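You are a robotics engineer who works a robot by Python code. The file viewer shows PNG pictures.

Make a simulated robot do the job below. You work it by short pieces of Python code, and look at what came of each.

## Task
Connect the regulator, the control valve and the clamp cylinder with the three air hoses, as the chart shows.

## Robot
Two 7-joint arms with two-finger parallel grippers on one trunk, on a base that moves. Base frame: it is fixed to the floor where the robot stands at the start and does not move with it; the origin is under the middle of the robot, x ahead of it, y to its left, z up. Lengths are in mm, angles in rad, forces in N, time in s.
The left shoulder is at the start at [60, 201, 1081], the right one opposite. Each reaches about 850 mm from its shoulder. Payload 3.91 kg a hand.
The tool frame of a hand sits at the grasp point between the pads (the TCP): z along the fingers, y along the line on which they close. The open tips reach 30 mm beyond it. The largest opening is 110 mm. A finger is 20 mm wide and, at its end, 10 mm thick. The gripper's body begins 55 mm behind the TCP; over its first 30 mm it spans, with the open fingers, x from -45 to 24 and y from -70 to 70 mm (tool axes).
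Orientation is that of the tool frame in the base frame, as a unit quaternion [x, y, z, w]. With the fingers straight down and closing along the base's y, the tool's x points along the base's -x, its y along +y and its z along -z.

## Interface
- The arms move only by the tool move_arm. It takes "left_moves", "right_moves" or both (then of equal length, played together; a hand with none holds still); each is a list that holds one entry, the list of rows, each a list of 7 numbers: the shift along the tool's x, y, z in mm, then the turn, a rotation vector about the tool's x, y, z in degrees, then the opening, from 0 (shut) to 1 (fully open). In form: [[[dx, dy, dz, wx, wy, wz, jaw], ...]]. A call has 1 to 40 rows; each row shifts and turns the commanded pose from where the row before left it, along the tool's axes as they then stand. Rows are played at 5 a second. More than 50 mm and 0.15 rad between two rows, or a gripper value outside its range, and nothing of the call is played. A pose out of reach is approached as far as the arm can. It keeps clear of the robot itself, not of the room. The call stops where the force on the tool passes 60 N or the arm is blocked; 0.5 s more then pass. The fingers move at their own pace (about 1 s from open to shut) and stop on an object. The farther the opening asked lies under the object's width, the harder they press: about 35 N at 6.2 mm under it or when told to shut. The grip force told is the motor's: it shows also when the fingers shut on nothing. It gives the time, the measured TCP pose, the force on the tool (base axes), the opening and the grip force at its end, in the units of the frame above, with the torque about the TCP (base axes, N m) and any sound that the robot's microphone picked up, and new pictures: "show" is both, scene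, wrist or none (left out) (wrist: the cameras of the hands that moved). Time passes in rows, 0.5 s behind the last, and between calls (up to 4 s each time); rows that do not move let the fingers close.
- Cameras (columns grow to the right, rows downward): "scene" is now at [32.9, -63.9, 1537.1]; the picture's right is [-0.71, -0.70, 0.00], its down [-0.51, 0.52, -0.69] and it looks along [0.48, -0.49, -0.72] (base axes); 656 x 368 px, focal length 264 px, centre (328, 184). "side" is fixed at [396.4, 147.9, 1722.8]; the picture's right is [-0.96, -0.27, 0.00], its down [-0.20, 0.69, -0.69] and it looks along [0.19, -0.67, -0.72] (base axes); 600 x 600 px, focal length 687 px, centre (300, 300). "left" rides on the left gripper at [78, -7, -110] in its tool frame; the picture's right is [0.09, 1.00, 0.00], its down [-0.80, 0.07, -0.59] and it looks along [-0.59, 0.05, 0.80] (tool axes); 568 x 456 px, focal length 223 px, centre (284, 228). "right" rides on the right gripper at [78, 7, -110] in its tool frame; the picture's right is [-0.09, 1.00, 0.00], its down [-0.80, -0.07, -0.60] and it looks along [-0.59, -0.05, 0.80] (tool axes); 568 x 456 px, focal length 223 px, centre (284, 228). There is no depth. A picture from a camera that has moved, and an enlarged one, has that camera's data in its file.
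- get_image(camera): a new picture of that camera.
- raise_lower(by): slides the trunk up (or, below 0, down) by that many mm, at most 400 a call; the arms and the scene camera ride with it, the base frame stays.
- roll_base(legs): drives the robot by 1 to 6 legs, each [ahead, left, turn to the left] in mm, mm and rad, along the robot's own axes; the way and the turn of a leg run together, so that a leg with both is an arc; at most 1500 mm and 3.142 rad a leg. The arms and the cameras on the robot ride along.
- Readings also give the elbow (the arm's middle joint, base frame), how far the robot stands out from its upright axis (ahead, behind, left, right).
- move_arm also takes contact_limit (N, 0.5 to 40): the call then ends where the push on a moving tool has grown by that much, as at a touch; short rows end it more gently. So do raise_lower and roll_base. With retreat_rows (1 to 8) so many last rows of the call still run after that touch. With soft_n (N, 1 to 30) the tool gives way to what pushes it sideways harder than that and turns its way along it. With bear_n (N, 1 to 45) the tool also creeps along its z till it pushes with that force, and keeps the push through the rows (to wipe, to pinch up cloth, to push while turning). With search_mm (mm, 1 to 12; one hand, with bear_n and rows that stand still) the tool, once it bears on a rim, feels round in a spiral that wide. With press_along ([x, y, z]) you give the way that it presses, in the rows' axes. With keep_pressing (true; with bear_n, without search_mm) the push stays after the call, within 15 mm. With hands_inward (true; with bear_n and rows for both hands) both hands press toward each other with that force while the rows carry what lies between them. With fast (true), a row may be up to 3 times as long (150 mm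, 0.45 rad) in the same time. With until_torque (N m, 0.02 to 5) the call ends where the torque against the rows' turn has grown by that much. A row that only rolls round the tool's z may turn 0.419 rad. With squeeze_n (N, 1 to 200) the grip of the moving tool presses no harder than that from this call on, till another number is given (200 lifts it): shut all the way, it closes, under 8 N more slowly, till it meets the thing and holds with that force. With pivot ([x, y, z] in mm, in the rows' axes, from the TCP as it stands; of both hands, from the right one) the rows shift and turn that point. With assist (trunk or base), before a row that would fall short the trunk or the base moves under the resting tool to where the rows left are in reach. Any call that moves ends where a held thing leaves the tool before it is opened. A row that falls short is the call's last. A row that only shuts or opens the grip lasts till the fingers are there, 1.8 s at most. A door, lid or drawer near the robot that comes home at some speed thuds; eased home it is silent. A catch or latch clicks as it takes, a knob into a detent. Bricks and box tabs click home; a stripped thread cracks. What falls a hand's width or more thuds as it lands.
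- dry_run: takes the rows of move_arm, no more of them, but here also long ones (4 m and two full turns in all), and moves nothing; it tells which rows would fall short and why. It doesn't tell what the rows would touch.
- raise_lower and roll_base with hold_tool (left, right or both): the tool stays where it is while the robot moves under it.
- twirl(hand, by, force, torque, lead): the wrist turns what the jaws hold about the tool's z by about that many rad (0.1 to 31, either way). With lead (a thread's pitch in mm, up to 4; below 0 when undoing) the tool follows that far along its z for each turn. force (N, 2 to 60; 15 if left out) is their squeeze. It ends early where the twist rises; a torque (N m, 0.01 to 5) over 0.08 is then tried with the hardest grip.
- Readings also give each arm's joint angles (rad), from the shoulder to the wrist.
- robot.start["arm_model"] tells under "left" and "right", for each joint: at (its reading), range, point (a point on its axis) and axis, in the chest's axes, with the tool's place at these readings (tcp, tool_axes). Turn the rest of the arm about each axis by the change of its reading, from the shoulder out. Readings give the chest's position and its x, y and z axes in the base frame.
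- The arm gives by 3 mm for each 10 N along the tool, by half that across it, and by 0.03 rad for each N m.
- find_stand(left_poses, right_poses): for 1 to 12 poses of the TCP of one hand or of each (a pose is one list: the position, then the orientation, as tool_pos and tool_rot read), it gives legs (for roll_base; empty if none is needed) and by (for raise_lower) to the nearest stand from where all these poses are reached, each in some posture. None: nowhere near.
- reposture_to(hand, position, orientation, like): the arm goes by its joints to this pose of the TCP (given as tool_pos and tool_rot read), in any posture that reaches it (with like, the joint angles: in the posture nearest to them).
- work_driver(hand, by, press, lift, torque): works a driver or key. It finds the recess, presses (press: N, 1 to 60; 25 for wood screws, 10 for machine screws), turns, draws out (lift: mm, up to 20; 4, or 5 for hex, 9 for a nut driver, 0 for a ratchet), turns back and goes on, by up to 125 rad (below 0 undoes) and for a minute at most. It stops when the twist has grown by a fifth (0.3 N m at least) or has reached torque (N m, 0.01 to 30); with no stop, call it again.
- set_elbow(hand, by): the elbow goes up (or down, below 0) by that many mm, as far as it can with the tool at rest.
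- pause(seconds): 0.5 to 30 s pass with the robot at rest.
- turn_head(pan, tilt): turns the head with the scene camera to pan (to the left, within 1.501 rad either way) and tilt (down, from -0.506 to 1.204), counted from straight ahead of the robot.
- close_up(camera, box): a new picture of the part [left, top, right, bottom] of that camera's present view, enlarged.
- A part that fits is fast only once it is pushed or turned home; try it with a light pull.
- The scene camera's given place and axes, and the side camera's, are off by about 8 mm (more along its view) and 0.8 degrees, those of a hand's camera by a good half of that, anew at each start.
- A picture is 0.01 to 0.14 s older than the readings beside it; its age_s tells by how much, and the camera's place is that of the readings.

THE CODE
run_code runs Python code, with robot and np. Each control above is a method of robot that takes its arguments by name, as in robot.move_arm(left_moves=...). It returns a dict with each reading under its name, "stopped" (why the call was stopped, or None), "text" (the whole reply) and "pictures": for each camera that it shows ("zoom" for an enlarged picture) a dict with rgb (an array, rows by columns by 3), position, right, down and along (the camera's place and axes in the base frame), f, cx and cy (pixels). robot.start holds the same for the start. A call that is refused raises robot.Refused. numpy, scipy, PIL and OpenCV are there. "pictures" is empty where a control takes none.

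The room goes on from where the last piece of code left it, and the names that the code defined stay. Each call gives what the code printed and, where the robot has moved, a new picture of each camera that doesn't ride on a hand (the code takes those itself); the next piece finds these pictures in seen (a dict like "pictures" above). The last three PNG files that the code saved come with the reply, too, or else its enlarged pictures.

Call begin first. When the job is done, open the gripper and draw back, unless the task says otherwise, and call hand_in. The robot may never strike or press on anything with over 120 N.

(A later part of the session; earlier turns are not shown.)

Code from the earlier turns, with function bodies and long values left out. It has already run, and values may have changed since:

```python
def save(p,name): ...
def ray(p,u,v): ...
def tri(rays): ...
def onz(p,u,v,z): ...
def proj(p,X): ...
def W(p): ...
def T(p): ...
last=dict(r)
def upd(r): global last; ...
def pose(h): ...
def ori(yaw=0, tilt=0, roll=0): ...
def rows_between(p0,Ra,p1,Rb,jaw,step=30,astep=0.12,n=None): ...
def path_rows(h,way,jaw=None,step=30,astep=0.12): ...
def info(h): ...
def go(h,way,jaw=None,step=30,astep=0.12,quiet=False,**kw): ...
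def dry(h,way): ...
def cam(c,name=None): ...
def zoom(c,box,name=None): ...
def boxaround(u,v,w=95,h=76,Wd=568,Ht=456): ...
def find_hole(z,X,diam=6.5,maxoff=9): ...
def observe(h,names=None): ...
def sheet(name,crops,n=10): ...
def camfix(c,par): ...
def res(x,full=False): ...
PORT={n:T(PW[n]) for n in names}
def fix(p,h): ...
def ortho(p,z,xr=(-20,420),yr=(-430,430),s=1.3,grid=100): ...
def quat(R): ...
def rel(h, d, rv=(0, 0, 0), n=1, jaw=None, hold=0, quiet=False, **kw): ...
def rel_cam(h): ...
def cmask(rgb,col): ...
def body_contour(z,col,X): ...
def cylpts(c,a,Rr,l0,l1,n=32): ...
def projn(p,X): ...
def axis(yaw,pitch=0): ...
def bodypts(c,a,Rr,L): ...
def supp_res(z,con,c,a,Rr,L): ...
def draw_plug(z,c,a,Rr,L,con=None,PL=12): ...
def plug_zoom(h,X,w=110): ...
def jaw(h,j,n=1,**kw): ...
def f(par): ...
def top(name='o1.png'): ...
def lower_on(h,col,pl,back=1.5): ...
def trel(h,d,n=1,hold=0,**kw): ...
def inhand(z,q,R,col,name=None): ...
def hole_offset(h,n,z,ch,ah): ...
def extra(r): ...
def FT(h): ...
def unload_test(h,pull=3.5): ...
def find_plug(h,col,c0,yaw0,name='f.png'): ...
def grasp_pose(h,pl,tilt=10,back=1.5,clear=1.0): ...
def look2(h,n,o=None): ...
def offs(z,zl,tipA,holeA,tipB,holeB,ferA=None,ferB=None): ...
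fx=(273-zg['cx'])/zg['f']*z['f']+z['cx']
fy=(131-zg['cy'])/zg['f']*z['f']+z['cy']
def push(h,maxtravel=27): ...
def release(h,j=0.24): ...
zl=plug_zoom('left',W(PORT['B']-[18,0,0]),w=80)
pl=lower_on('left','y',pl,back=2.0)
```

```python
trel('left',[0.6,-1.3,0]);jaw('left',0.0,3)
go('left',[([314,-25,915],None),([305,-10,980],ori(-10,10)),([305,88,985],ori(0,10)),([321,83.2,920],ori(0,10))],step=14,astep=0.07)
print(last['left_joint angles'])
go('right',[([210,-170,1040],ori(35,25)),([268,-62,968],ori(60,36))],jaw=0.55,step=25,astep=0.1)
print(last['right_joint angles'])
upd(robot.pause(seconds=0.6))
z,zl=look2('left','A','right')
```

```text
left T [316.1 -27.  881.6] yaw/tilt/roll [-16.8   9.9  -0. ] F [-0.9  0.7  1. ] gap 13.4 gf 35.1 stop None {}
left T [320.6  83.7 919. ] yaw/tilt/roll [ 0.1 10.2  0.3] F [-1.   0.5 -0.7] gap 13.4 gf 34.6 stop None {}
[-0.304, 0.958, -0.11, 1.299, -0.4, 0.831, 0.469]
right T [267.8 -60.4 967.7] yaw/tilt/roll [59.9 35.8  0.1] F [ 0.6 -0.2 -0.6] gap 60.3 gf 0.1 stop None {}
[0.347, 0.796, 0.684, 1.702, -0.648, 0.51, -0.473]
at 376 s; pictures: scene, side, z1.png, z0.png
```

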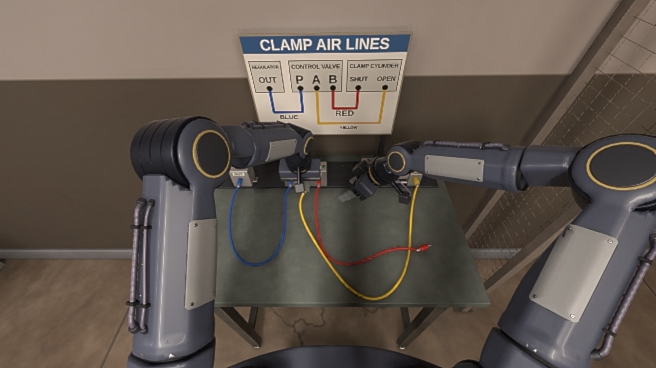

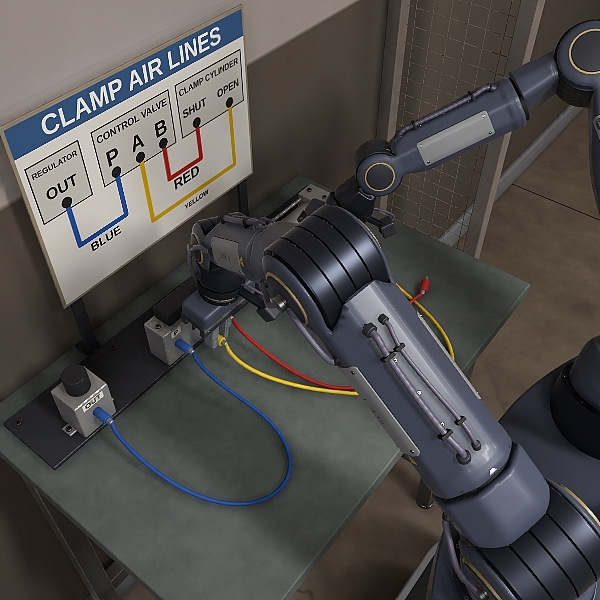

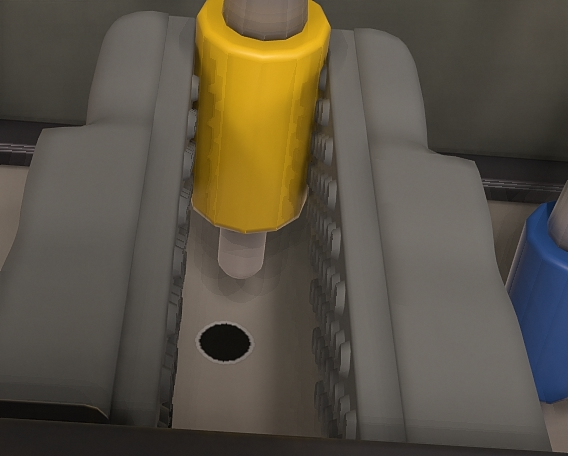

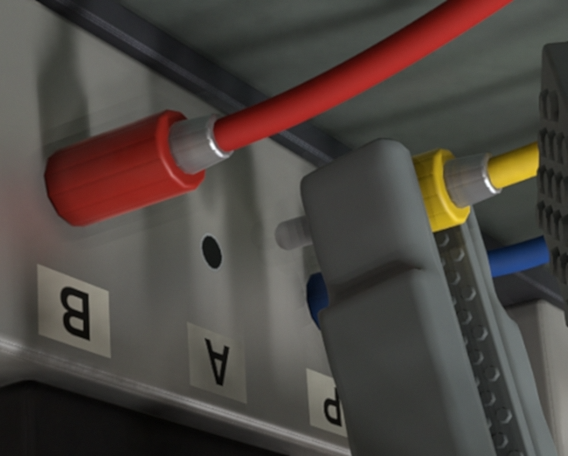

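```python
d=offs(z,zl,(240,264.5),(225,342.5),(281,236.5),(211.5,252),(fx+2,fy-3),(490,174))
rel('left',d-[4,0,0],n=4,hold=2)
z,zl=look2('left','A','right')
```

```text
hole [368.1  83.  898.3] [0.3, 0.3] tip [351.7  84.  898.9] [0.3, 0.3] diff [16.42, -0.96, -0.63]
axis [46.3 -0.1  0.4] [0.2, 0.2] [-0.1  0.5]
left T [332.7  83.  919.7] yaw/tilt/roll [ 0.  10.3  0.2] F [-0.3  0.2 -0.3] gap 13.4 gf 35.5 stop None {}
at 377 s; pictures: scene, side, z1.png, z0.png
```

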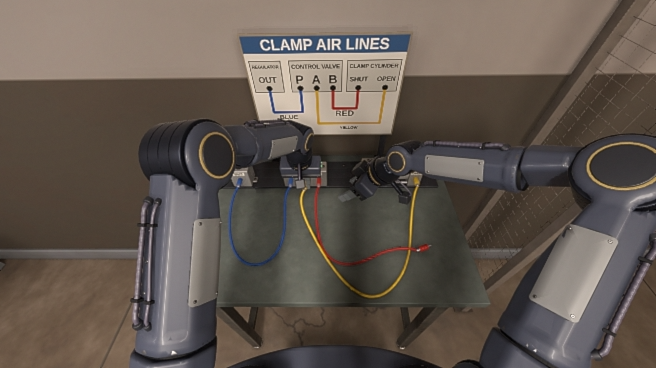

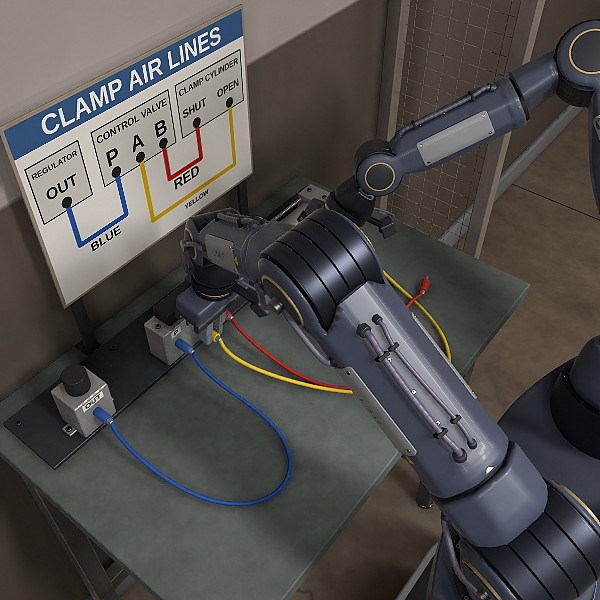

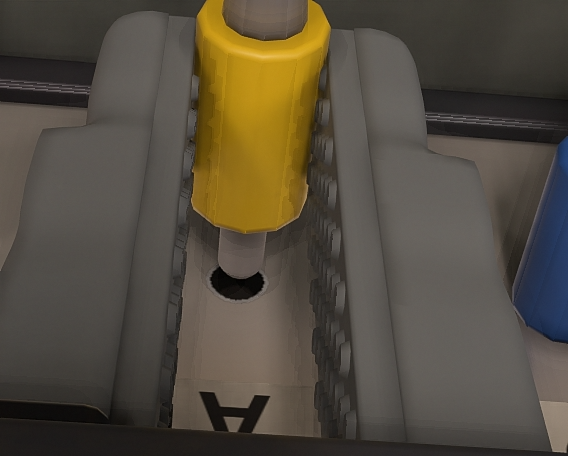

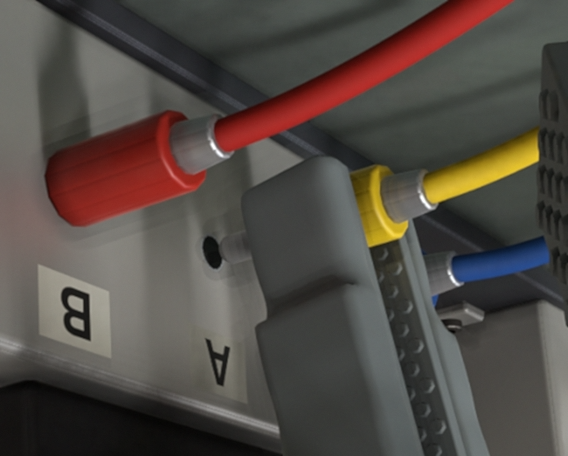

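```python
rel('left',[0,0,-0.25],hold=1,quiet=True)
sn=push('left')
z,zl=look2('left','A','right')
```

```text
left T [336.8  83.5 918.4] yaw/tilt/roll [ 0.  10.3  0.2] F [-0.8 -0.5 -1. ] gap 13.4 gf 34.9 stop None {}
left T [335.3  83.7 918.5] yaw/tilt/roll [ 0.  10.3  0.2] F [-1.1 -0.7  0.4] gap 13.4 gf 34.8 stop None {}
left T [336.9  82.7 919.5] yaw/tilt/roll [ 0.  10.2 -0.1] F [-0.  -0.7  0.5] gap 13.4 gf 34.4 stop None {}
left T [339.4  83.3 919.1] yaw/tilt/roll [-0.1 10.1  0. ] F [-1.1 -1.8  0.7] gap 13.4 gf 35.0 stop None {}
left T [340.9  82.6 918.6] yaw/tilt/roll [-0.1 10.   0.1] F [-3.2 -1.2  0.2] gap 13.4 gf 35.4 stop None {}
left T [341.2  83.4 919.2] yaw/tilt/roll [-0.1  9.9  0.1] F [-4.4 -1.8  0.3] gap 13.4 gf 35.1 stop None {}
left T [342.2  83.4 919.2] yaw/tilt/roll [-0.1  9.9  0.1] F [-3.2 -2.   0.4] gap 13.4 gf 35.1 stop None {}
left T [343.8  82.7 920.2] yaw/tilt/roll [-0.1  9.8  0.1] F [-4.8 -2.2 -0.2] gap 13.4 gf 35.2 stop None {}
left T [344.4  82.6 920.3] yaw/tilt/roll [0.1 9.7 0.2] F [-7.3 -0.5  0.2] gap 13.4 gf 35.0 stop None {}
left T [345.6  82.3 919.7] yaw/tilt/roll [0.1 9.7 0.2] F [-10.   -0.3   2.6] gap 13.4 gf 34.8 stop None {}
left T [346.7  82.4 920.4] yaw/tilt/roll [0.1 9.4 0.1] F [-13.3  -0.9   4.1] gap 13.4 gf 35.2 stop None {}
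left T [347.6  82.3 917.9] yaw/tilt/roll [0.1 9.6 0.1] F [-10.5  -0.1   2.7] gap 13.4 gf 35.1 stop None {'heard': 'snap'}
left T [350.2  82.2 919. ] yaw/tilt/roll [0.1 9.6 0.1] F [-10.5  -0.1   3.9] gap 13.4 gf 34.5 stop None {}
left T [350.4  82.2 919. ] yaw/tilt/roll [0.1 9.4 0.2] F [-13.   -0.2   4.3] gap 13.4 gf 35.0 stop None {}
left T [350.5  82.2 919.1] yaw/tilt/roll [0.1 9.3 0.3] F [-15.4   0.1   4.3] gap 13.4 gf 34.8 stop None {}
left T [350.6  82.2 919.2] yaw/tilt/roll [0.2 9.1 0.3] F [-22.1   0.9   3.6] gap 13.4 gf 35.4 stop None {}
travel 24.0 snap True
at 392 s; pictures: scene, side, z1.png, z0.png
```

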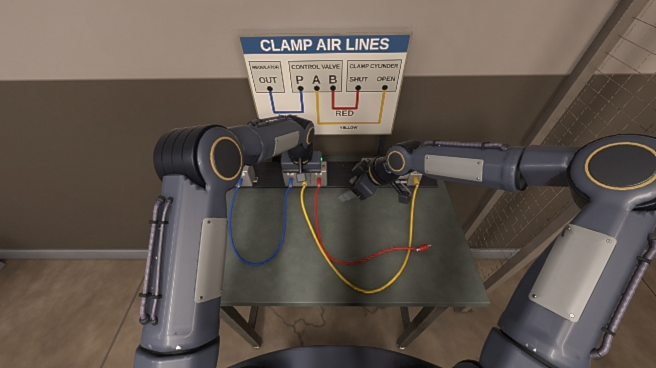

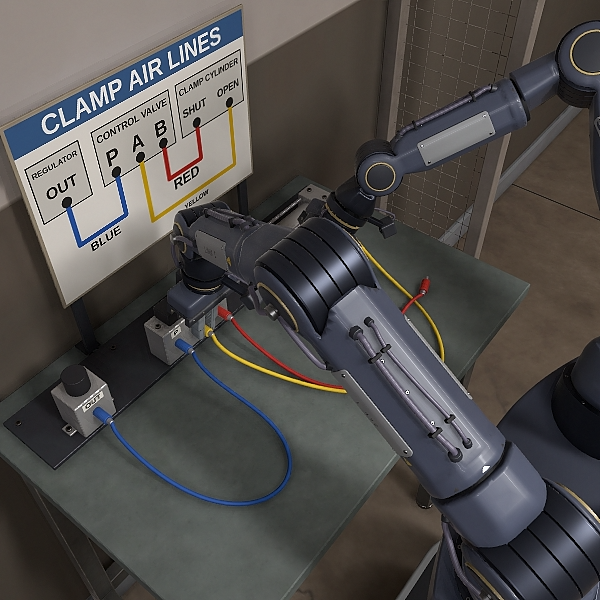

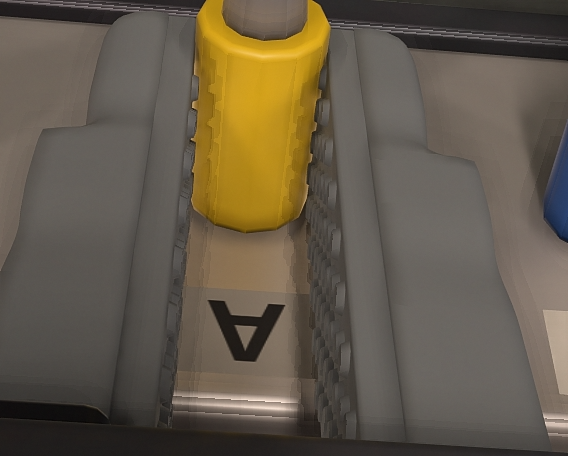

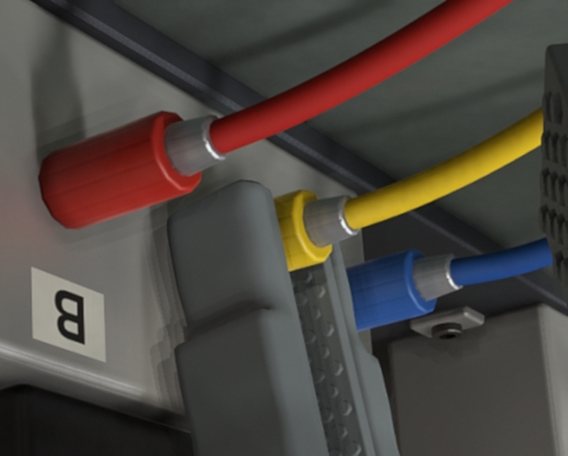

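```python
unload_test('left')
release('left',j=0.21)
zl=plug_zoom('right',W(PORT['A']-[18,0,0]),w=80);save(zl,'z0.png')
go('left',[([200,260,1050],ori(-10,10))],jaw=0.29)
go('right',[([230,-140,1020],ori(30,15)),([160,-240,990],ori(-40,10)),([144,-252,925],ori(-68,10))],jaw=0.29)
print(last['left_joint angles'],last['right_joint angles'])
upd(robot.pause(seconds=0.5))
pl=find_plug('right','r',[146,-259],-68)
cam('right','r.png')
```

```text
left T [350.6  82.3 919.1] yaw/tilt/roll [0.2 9.2 0.3] F [-15.2   0.6   2.3] gap 13.4 gf 34.9 stop None {}
left T [350.5  82.2 919. ] yaw/tilt/roll [0.1 9.3 0.1] F [-9.6 -1.   1.3] gap 13.4 gf 35.3 stop None {}
left T [350.4  82.3 918.9] yaw/tilt/roll [0.1 9.7 0.2] F [-4.9 -1.3 -0.3] gap 13.4 gf 35.3 stop None {}
left T [350.2  82.3 918.9] yaw/tilt/roll [0.1 9.8 0.1] F [-2.8 -0.1 -0.1] gap 13.4 gf 35.3 stop None {}
left T [350.2  82.2 918.8] yaw/tilt/roll [ 0.3 10.1  0.2] F [-0.   2.9 -0.6] gap 13.4 gf 34.9 stop None {}
left T [350.1  82.2 918.7] yaw/tilt/roll [ 0.3 10.2  0.2] F [ 2.3  2.5 -0.4] gap 13.4 gf 35.0 stop None {}
left T [350.   82.2 918.7] yaw/tilt/roll [ 0.3 10.4  0.4] F [ 5.4  2.9 -0.3] gap 13.4 gf 35.1 stop None {}
left T [350.   82.1 918.8] yaw/tilt/roll [ 0.2 10.2  0.3] F [-1.   3.5  0.2] gap 13.4 gf 34.3 stop None {}
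left T [349.3  81.5 919.9] yaw/tilt/roll [-0.1 10.2  0. ] F [0.5 0.8 0.8] gap 23.7 gf 0.1 stop None {}
left T [338.5  81.8 979.4] yaw/tilt/roll [-0.1 10.2  0. ] F [ 0.4 -0.1  0.6] gap 23.7 gf 0.0 stop None {}
left T [ 199.4  258.8 1048.7] yaw/tilt/roll [-9.9  9.9  0. ] F [ 0.6  0.3 -0.5] gap 31.6 gf 0.1 stop None {}
right T [ 142.3 -253.   925.6] yaw/tilt/roll [-68.   10.1   0. ] F [ 0.3 -0.6  0.2] gap 31.4 gf 0.1 stop None {}
[-0.051, 0.323, -0.077, 1.714, -0.354, 0.951, -0.047] [-0.084, 0.49, -0.101, 2.012, -0.756, 0.714, 1.78]
plug [141.79, -256.0, -70.42, 7.54, 26.52] 0.22
at 411 s; pictures: scene, side, z0.png, f.png, r.png
```

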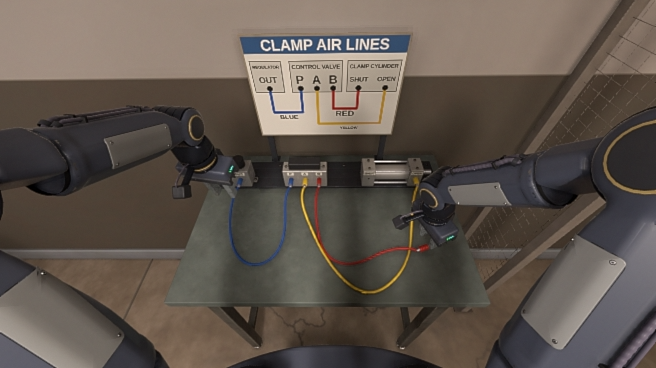

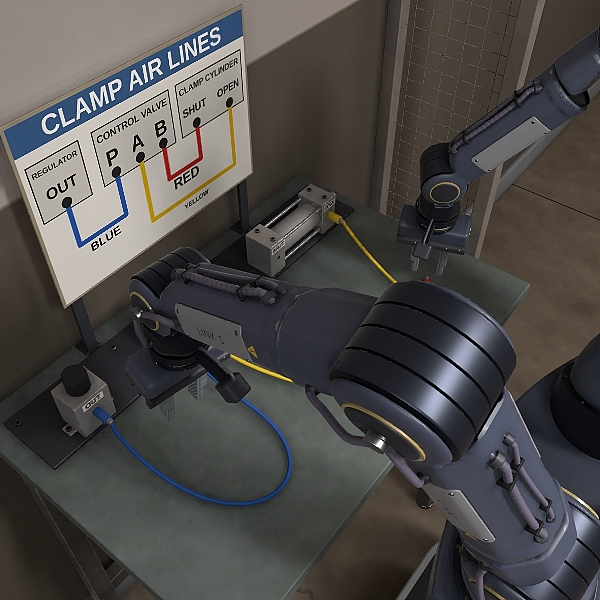

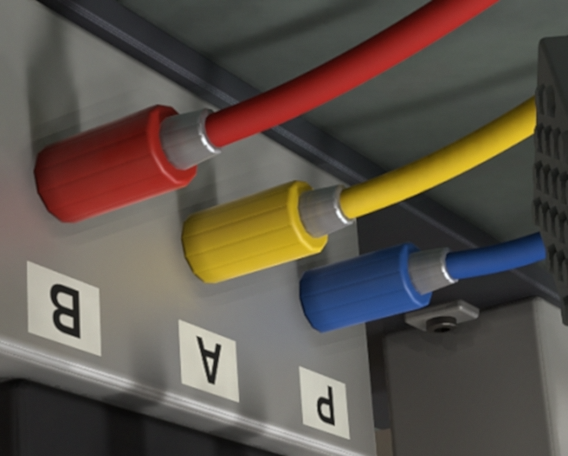

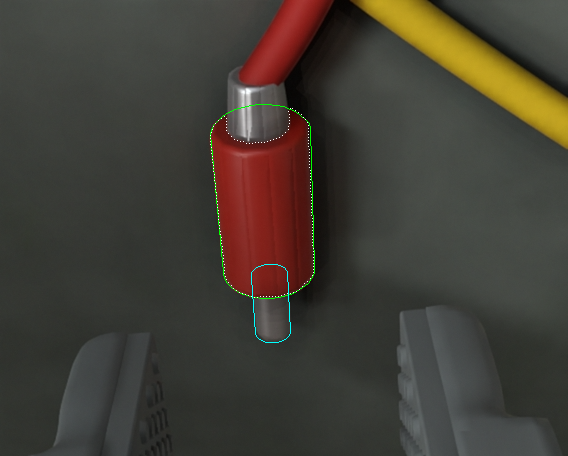

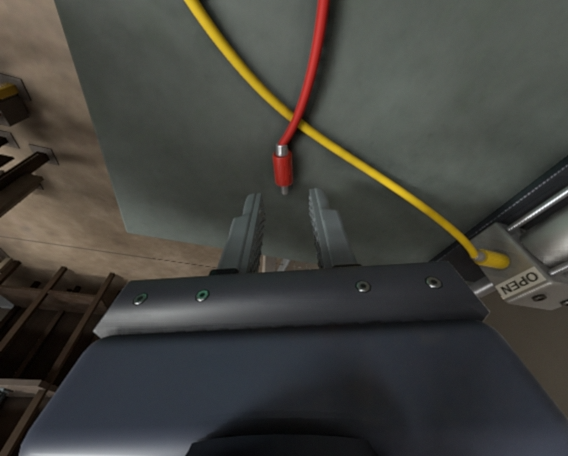

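```python
pl=lower_on('right','r',pl,back=2.5)
z=zoom('right',[225,140,345,236],'z0.png')
```

```text
plug [141.1, -255.76, -70.56, 7.53, 26.67] 0.25
right T [ 139.3 -248.3  881.8] yaw/tilt/roll [-70.7  10.    0.3] F [0.1 0.1 0.3] gap 31.4 gf 0.0 stop stopped in row 11 (right hand): the force on the tool changed by as much as was asked; the commanded pose now lies on the row's line, as far along as the tool got {}
right T [ 139.4 -247.6  882.6] yaw/tilt/roll [-70.9  10.    0.2] F [-0.   0.1 -0.1] gap 31.4 gf 0.0 stop None {}
at 416 s; pictures: scene, side, f.png, z0.png
```

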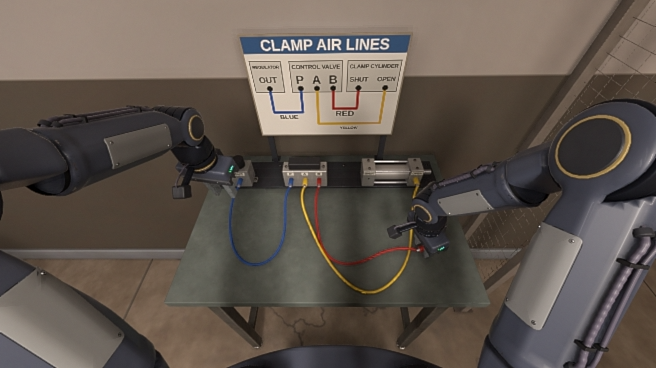

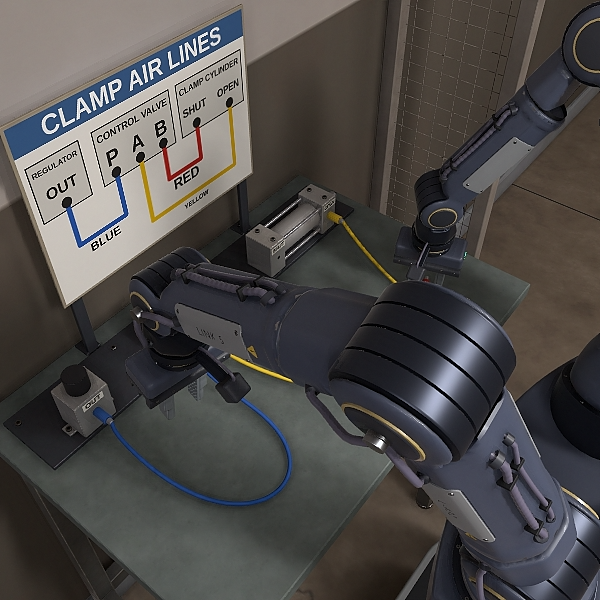

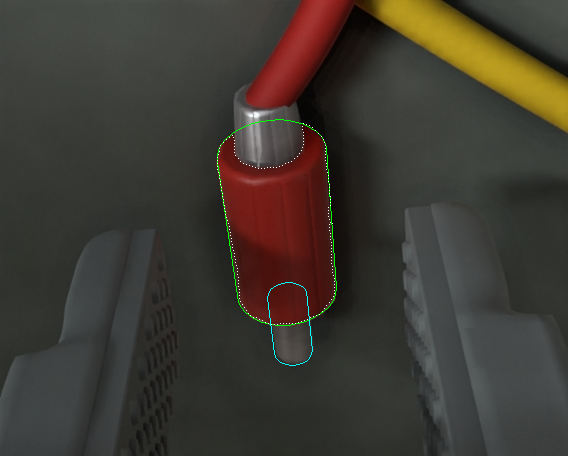

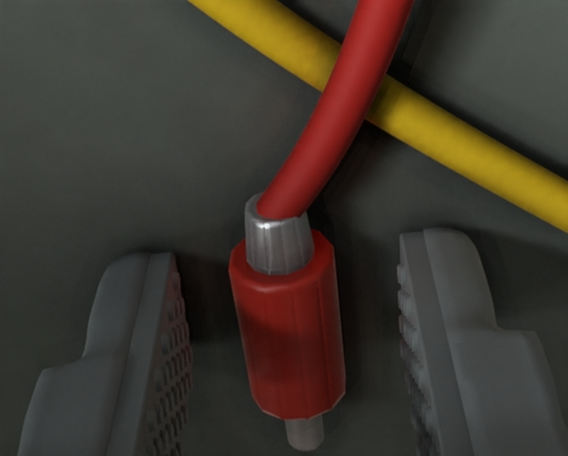

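```python
trel('right',[-1,-0.3,0]);jaw('right',0.0,3)
go('right',[([140,-245,930],None),([200,-205,950],ori(-48,10)),([270,-150,945],ori(-18,10)),([305,-122,930],ori(0,10)),([321,-121.8,919.5],ori(0,10))],step=14,astep=0.07)
print(last['right_joint angles'])
go('left',[([245,100,1020],ori(-45,28)),([268,22,965],ori(-60,37))],jaw=0.55,step=25,astep=0.1)
print(last['left_joint angles'])
upd(robot.pause(seconds=0.6))
z,zl=look2('right','SHUT','left')
```

```text
right T [ 140.4 -250.   881.3] yaw/tilt/roll [-70.8   9.9   0.1] F [-0.  -0.8  0. ] gap 13.5 gf 35.2 stop None {}
right T [ 319.6 -120.6  919.8] yaw/tilt/roll [-0.1 10.1 -0.1] F [0.2 0.5 0. ] gap 13.5 gf 34.5 stop None {}
[-0.019, 0.929, 0.272, 1.344, -0.775, 0.922, 0.644]
left T [267.4  21.6 965.5] yaw/tilt/roll [-60.   36.9  -0.1] F [-0.2  0.6  0.4] gap 60.4 gf 0.1 stop None {}
[0.077, 0.761, 0.382, 1.686, -0.246, 0.396, -0.74]
at 427 s; pictures: scene, side, z1.png, z0.png
```

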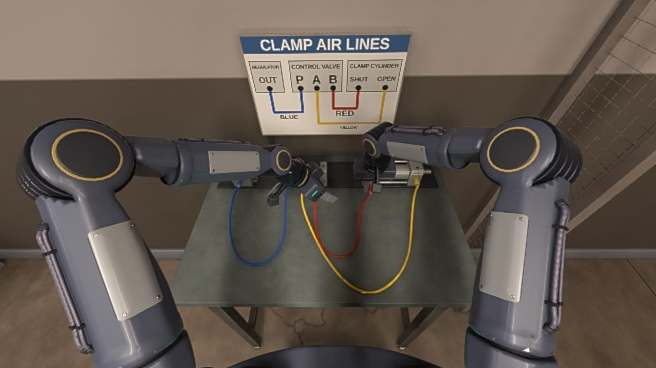

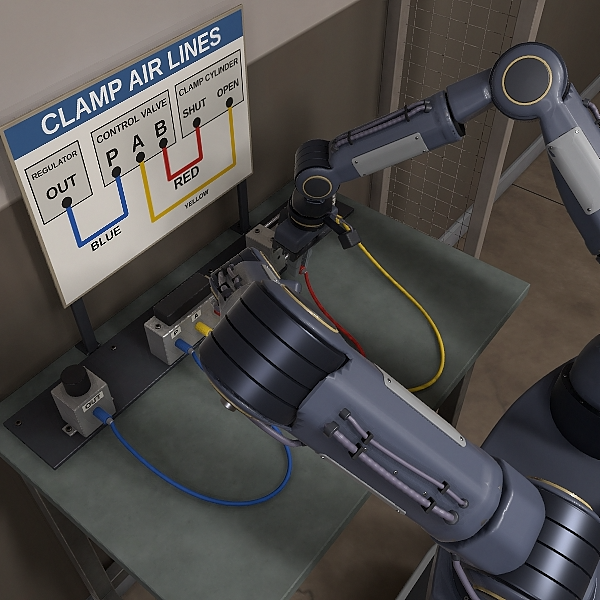

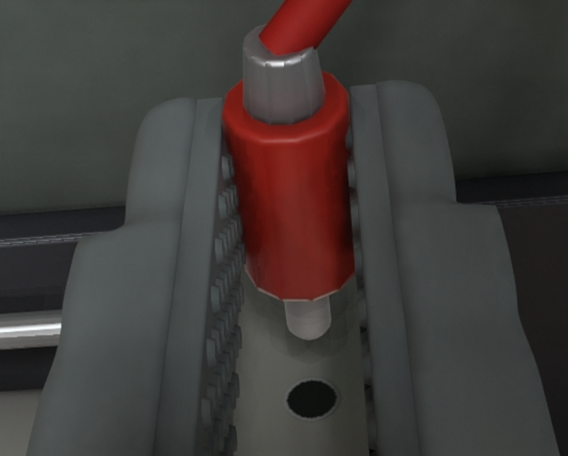

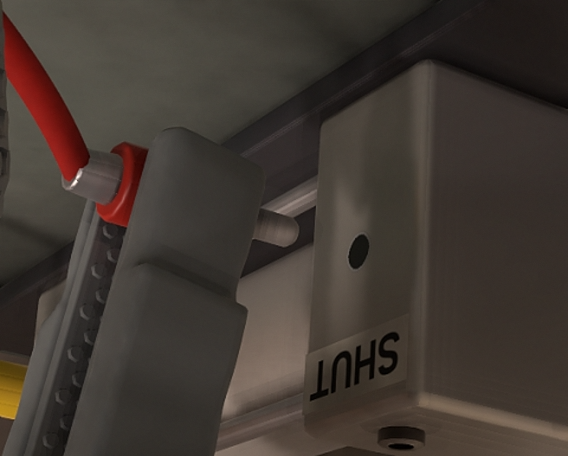

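```python
d=offs(z,zl,(309.5,325.5),(312,398.5),(294,233),(358.5,251.5),(279,44),(72,170))
rel('right',d-[4,0,0],n=4,hold=2)
z,zl=look2('right','SHUT','left')
```

```text
hole [ 367.4 -122.7  897.1] [0.5, 0.5] tip [ 351.2 -121.8  897.6] [0.7, 0.7] diff [16.19, -0.96, -0.51]
axis [47.5 -0.4 -1. ] [0.5, 0.5] [-0.5 -1.3]
right T [ 332. -123.  919.] yaw/tilt/roll [-0.1 10.1 -0.1] F [-0.   0.1  0.4] gap 13.5 gf 35.0 stop None {}
at 428 s; pictures: scene, side, z1.png, z0.png
```

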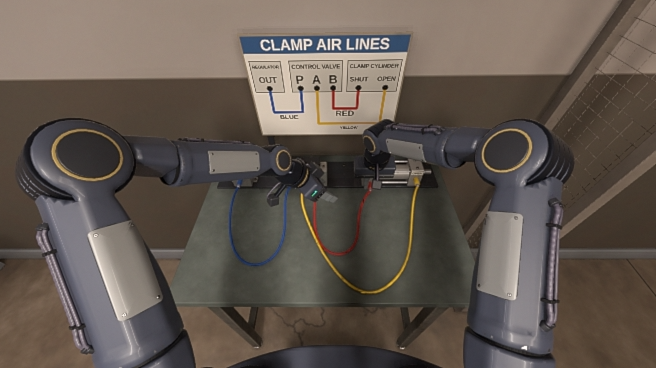

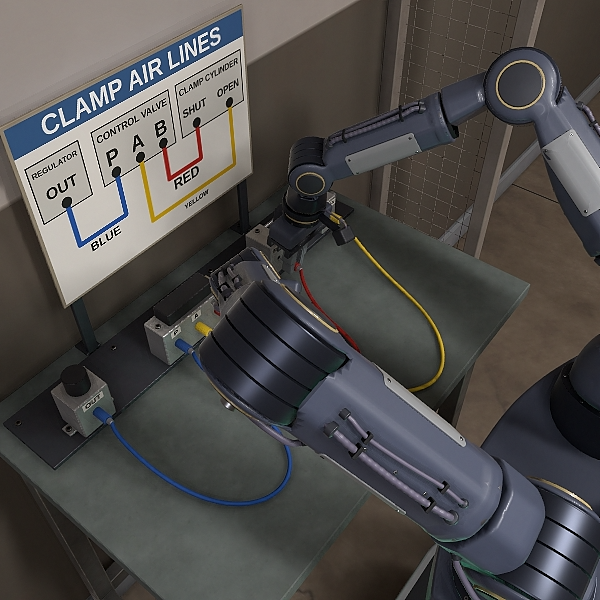

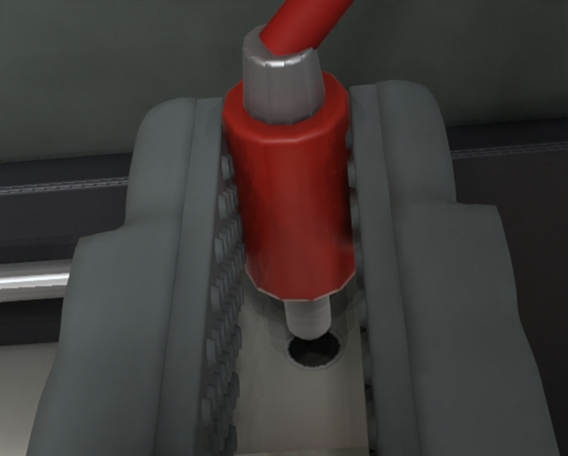

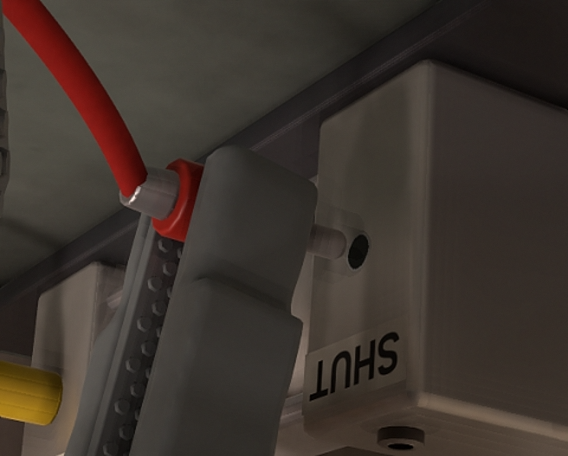

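```python
rel('right',[0,0.25,0.2],hold=1,quiet=True)
sn=push('right')
z,zl=look2('right','SHUT','left')
```

```text
right T [ 334.1 -119.9  919.2] yaw/tilt/roll [-0.1 10.1 -0.1] F [ 0.3 -0.7 -0.4] gap 13.5 gf 34.7 stop None {}
right T [ 335.7 -121.4  919.8] yaw/tilt/roll [-0.1 10.1 -0.1] F [-0.4 -0.3  0. ] gap 13.5 gf 35.4 stop None {}
right T [ 335.3 -121.6  919.9] yaw/tilt/roll [-0.1 10.1 -0.1] F [0.5 0.1 0.2] gap 13.5 gf 35.5 stop None {}
right T [ 338.5 -120.5  919.1] yaw/tilt/roll [-0.1 10.1 -0.1] F [ 0.5 -1.1 -0.6] gap 13.5 gf 35.3 stop None {}
right T [ 338.2 -122.2  918.6] yaw/tilt/roll [-0.1 10.  -0.1] F [-2.   0.2 -0.4] gap 13.5 gf 34.7 stop None {}
right T [ 338.8 -122.7  919.1] yaw/tilt/roll [ 0.   9.9 -0.2] F [-3.5 -1.   0. ] gap 13.5 gf 35.3 stop None {}
right T [ 341.2 -123.4  919.8] yaw/tilt/roll [ 0.  10.  -0.1] F [-3.8 -1.3 -1.3] gap 13.5 gf 35.4 stop None {}
right T [ 342.2 -121.6  919.1] yaw/tilt/roll [ 0.   9.8 -0. ] F [-5.2  0.1 -0.9] gap 13.5 gf 35.1 stop None {}
right T [ 343.  -123.4  919.5] yaw/tilt/roll [ 0.   9.7 -0.2] F [-7.7 -0.  -0.1] gap 13.5 gf 35.1 stop None {}
right T [ 344.2 -121.6  919. ] yaw/tilt/roll [-0.1  9.4 -0.1] F [-10.5  -0.1   0.6] gap 13.5 gf 35.2 stop None {}
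right T [ 344.8 -121.6  919. ] yaw/tilt/roll [-0.1  9.3 -0.1] F [-10.2  -0.1   0.3] gap 13.5 gf 35.1 stop None {}
right T [ 347.5 -122.   919. ] yaw/tilt/roll [-0.1  9.4 -0.1] F [-9.9 -0.5  1.6] gap 13.5 gf 35.4 stop None {}
right T [ 347.9 -121.6  919.4] yaw/tilt/roll [-0.1  9.4 -0.1] F [-10.4  -0.3   0.8] gap 13.5 gf 36.2 stop None {'heard': 'snap'}
right T [ 348.4 -122.   920.1] yaw/tilt/roll [-0.1  9.3 -0.1] F [-11.4  -0.6   0.5] gap 13.5 gf 35.1 stop None {}
right T [ 348.5 -121.9  920.2] yaw/tilt/roll [-0.1  9.2 -0.2] F [-17.6  -0.8   2.7] gap 13.5 gf 34.6 stop None {}
right T [ 348.5 -121.9  920.2] yaw/tilt/roll [-0.1  9.1 -0.3] F [-19.3  -1.9   2.2] gap 13.5 gf 35.3 stop None {}
travel 24.0 snap True
at 443 s; pictures: scene, side, z1.png, z0.png
```

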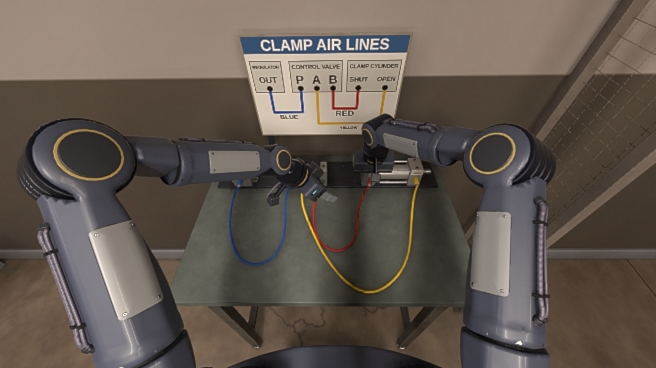

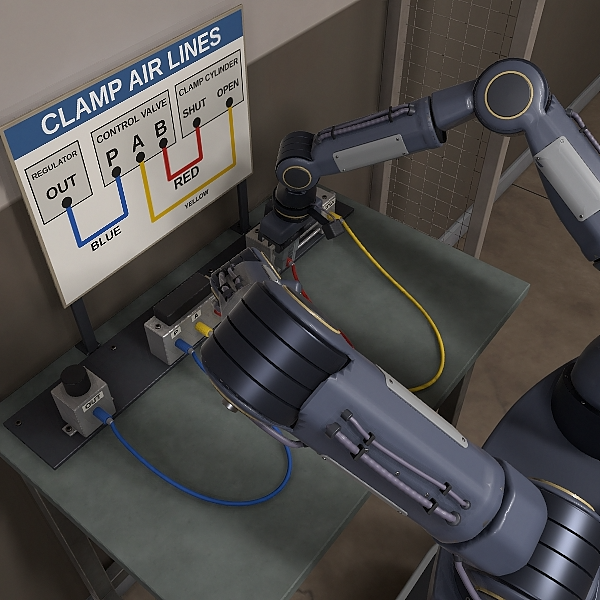

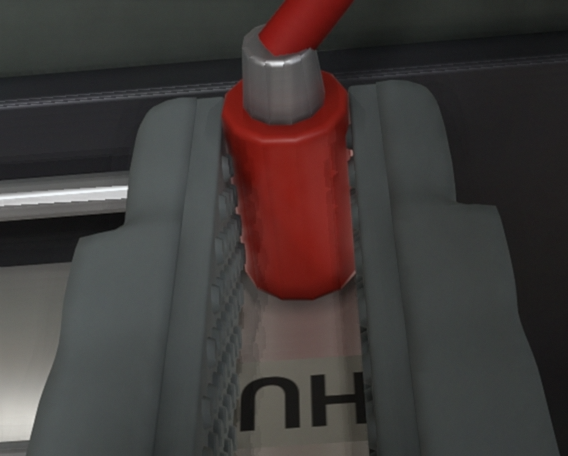

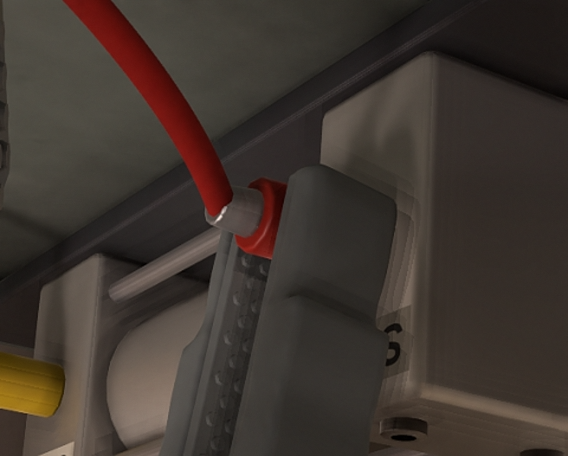

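```python
unload_test('right')
release('right')
zl=plug_zoom('left',W(PORT['SHUT']-[18,0,0]),w=80);save(zl,'z0.png')
go('left',[([240,100,1040],ori(-40,22)),([40,420,1120],ori(0,8))],jaw=0.55)
go('right',[([260,-180,1040],ori(0,10)),([40,-380,1120],ori(0,8))],jaw=0.3)
jaw('left',1.0,2);jaw('right',1.0,2)
r=upd(robot.pause(seconds=5));extra(r)
a=zoom('scene',[200,145,450,305],'s.png')
b=zoom('side',[60,170,380,490],'z2.png')
```

```text
right T [ 348.5 -121.9  920.1] yaw/tilt/roll [-0.2  9.3 -0.1] F [-14.7  -1.    1.5] gap 13.5 gf 35.4 stop None {}
right T [ 348.4 -122.   920. ] yaw/tilt/roll [-0.1  9.5 -0.2] F [-8.9 -1.3  0.9] gap 13.5 gf 34.8 stop None {}
right T [ 348.3 -122.   919.9] yaw/tilt/roll [-0.1  9.9 -0.1] F [-3.4  0.  -0.2] gap 13.5 gf 35.2 stop None {}
right T [ 348.2 -122.   919.8] yaw/tilt/roll [-0.1  9.9 -0. ] F [-0.1 -0.4 -1.2] gap 13.5 gf 35.4 stop None {}
right T [ 348.  -122.   919.7] yaw/tilt/roll [-0.1 10.1 -0.1] F [ 2.7 -0.4 -2.2] gap 13.5 gf 35.1 stop None {}
right T [ 348.  -122.   919.6] yaw/tilt/roll [-0.1 10.3 -0.2] F [ 4.8 -0.3 -2.1] gap 13.5 gf 34.6 stop None {}
right T [ 348.1 -121.9  919.8] yaw/tilt/roll [ 0.  10.1 -0.1] F [ 0.4 -0.  -0.7] gap 13.5 gf 34.7 stop None {}
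right T [ 348.3 -121.9  919.9] yaw/tilt/roll [ 0.  10.  -0.1] F [ 0.1  0.2 -0.1] gap 26.6 gf 0.0 stop None {}
right T [ 336.6 -121.9  979.7] yaw/tilt/roll [ 0.  10.  -0.1] F [-0.1  0.4  0. ] gap 26.6 gf 0.1 stop None {}
left T [  42.2  420.7 1119.5] yaw/tilt/roll [-0.1  8.2 -0.2] F [ 0.4 -0.4 -0.8] gap 60.4 gf 0.1 stop None {}
right T [  39.8 -381.1 1119.8] yaw/tilt/roll [0.2 8.2 0.1] F [-0.2  0.9 -0.4] gap 33.3 gf 0.0 stop None {}
left T [  42.7  419.8 1119.3] yaw/tilt/roll [-0.1  8.1 -0.1] F [-0.1  0.8 -0.5] gap 109.6 gf 0.0 stop None {}
right T [  40.6 -381.9 1118.3] yaw/tilt/roll [0.2 8.1 0.1] F [ 0.4 -0.8 -0.6] gap 109.6 gf 0.1 stop None {}
at 468 s; pictures: scene, side, z0.png, s.png, z2.png
```

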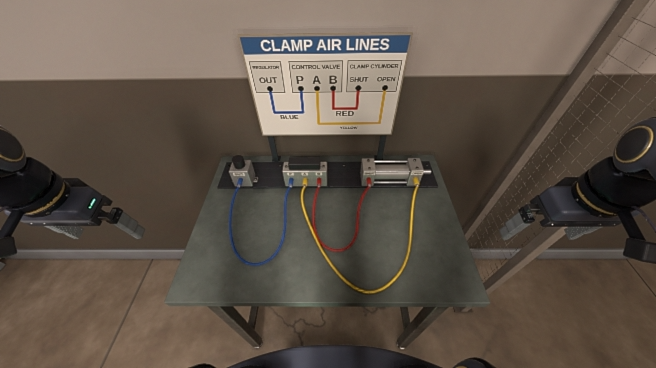

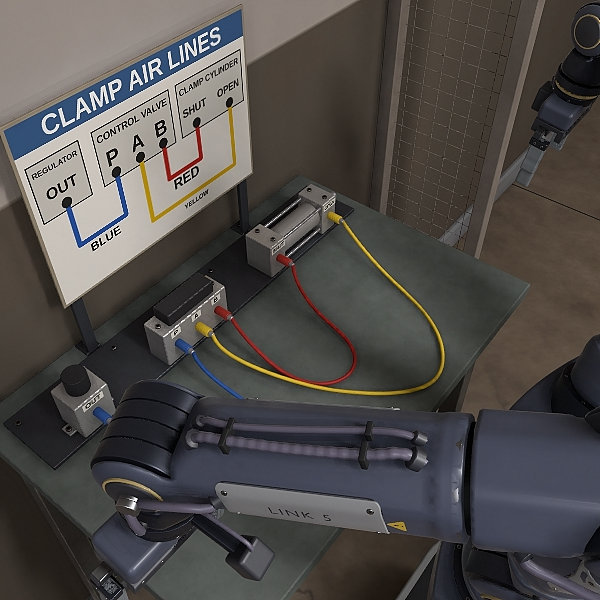

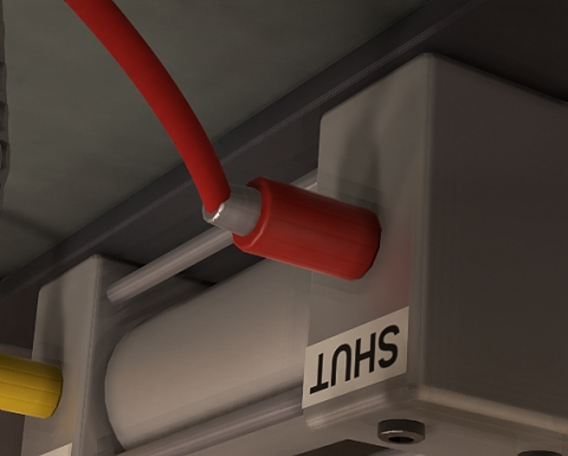

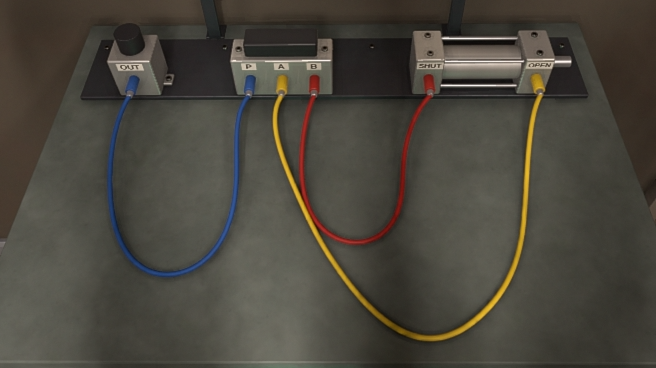

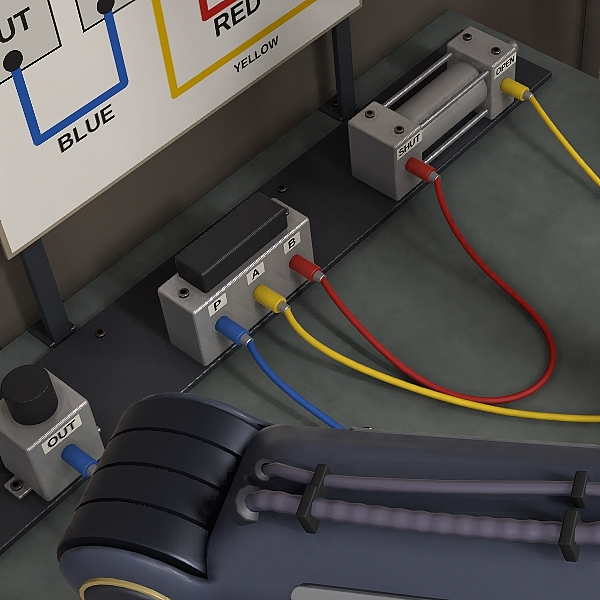

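Request:
hand_in()

```text
Handed in.
```

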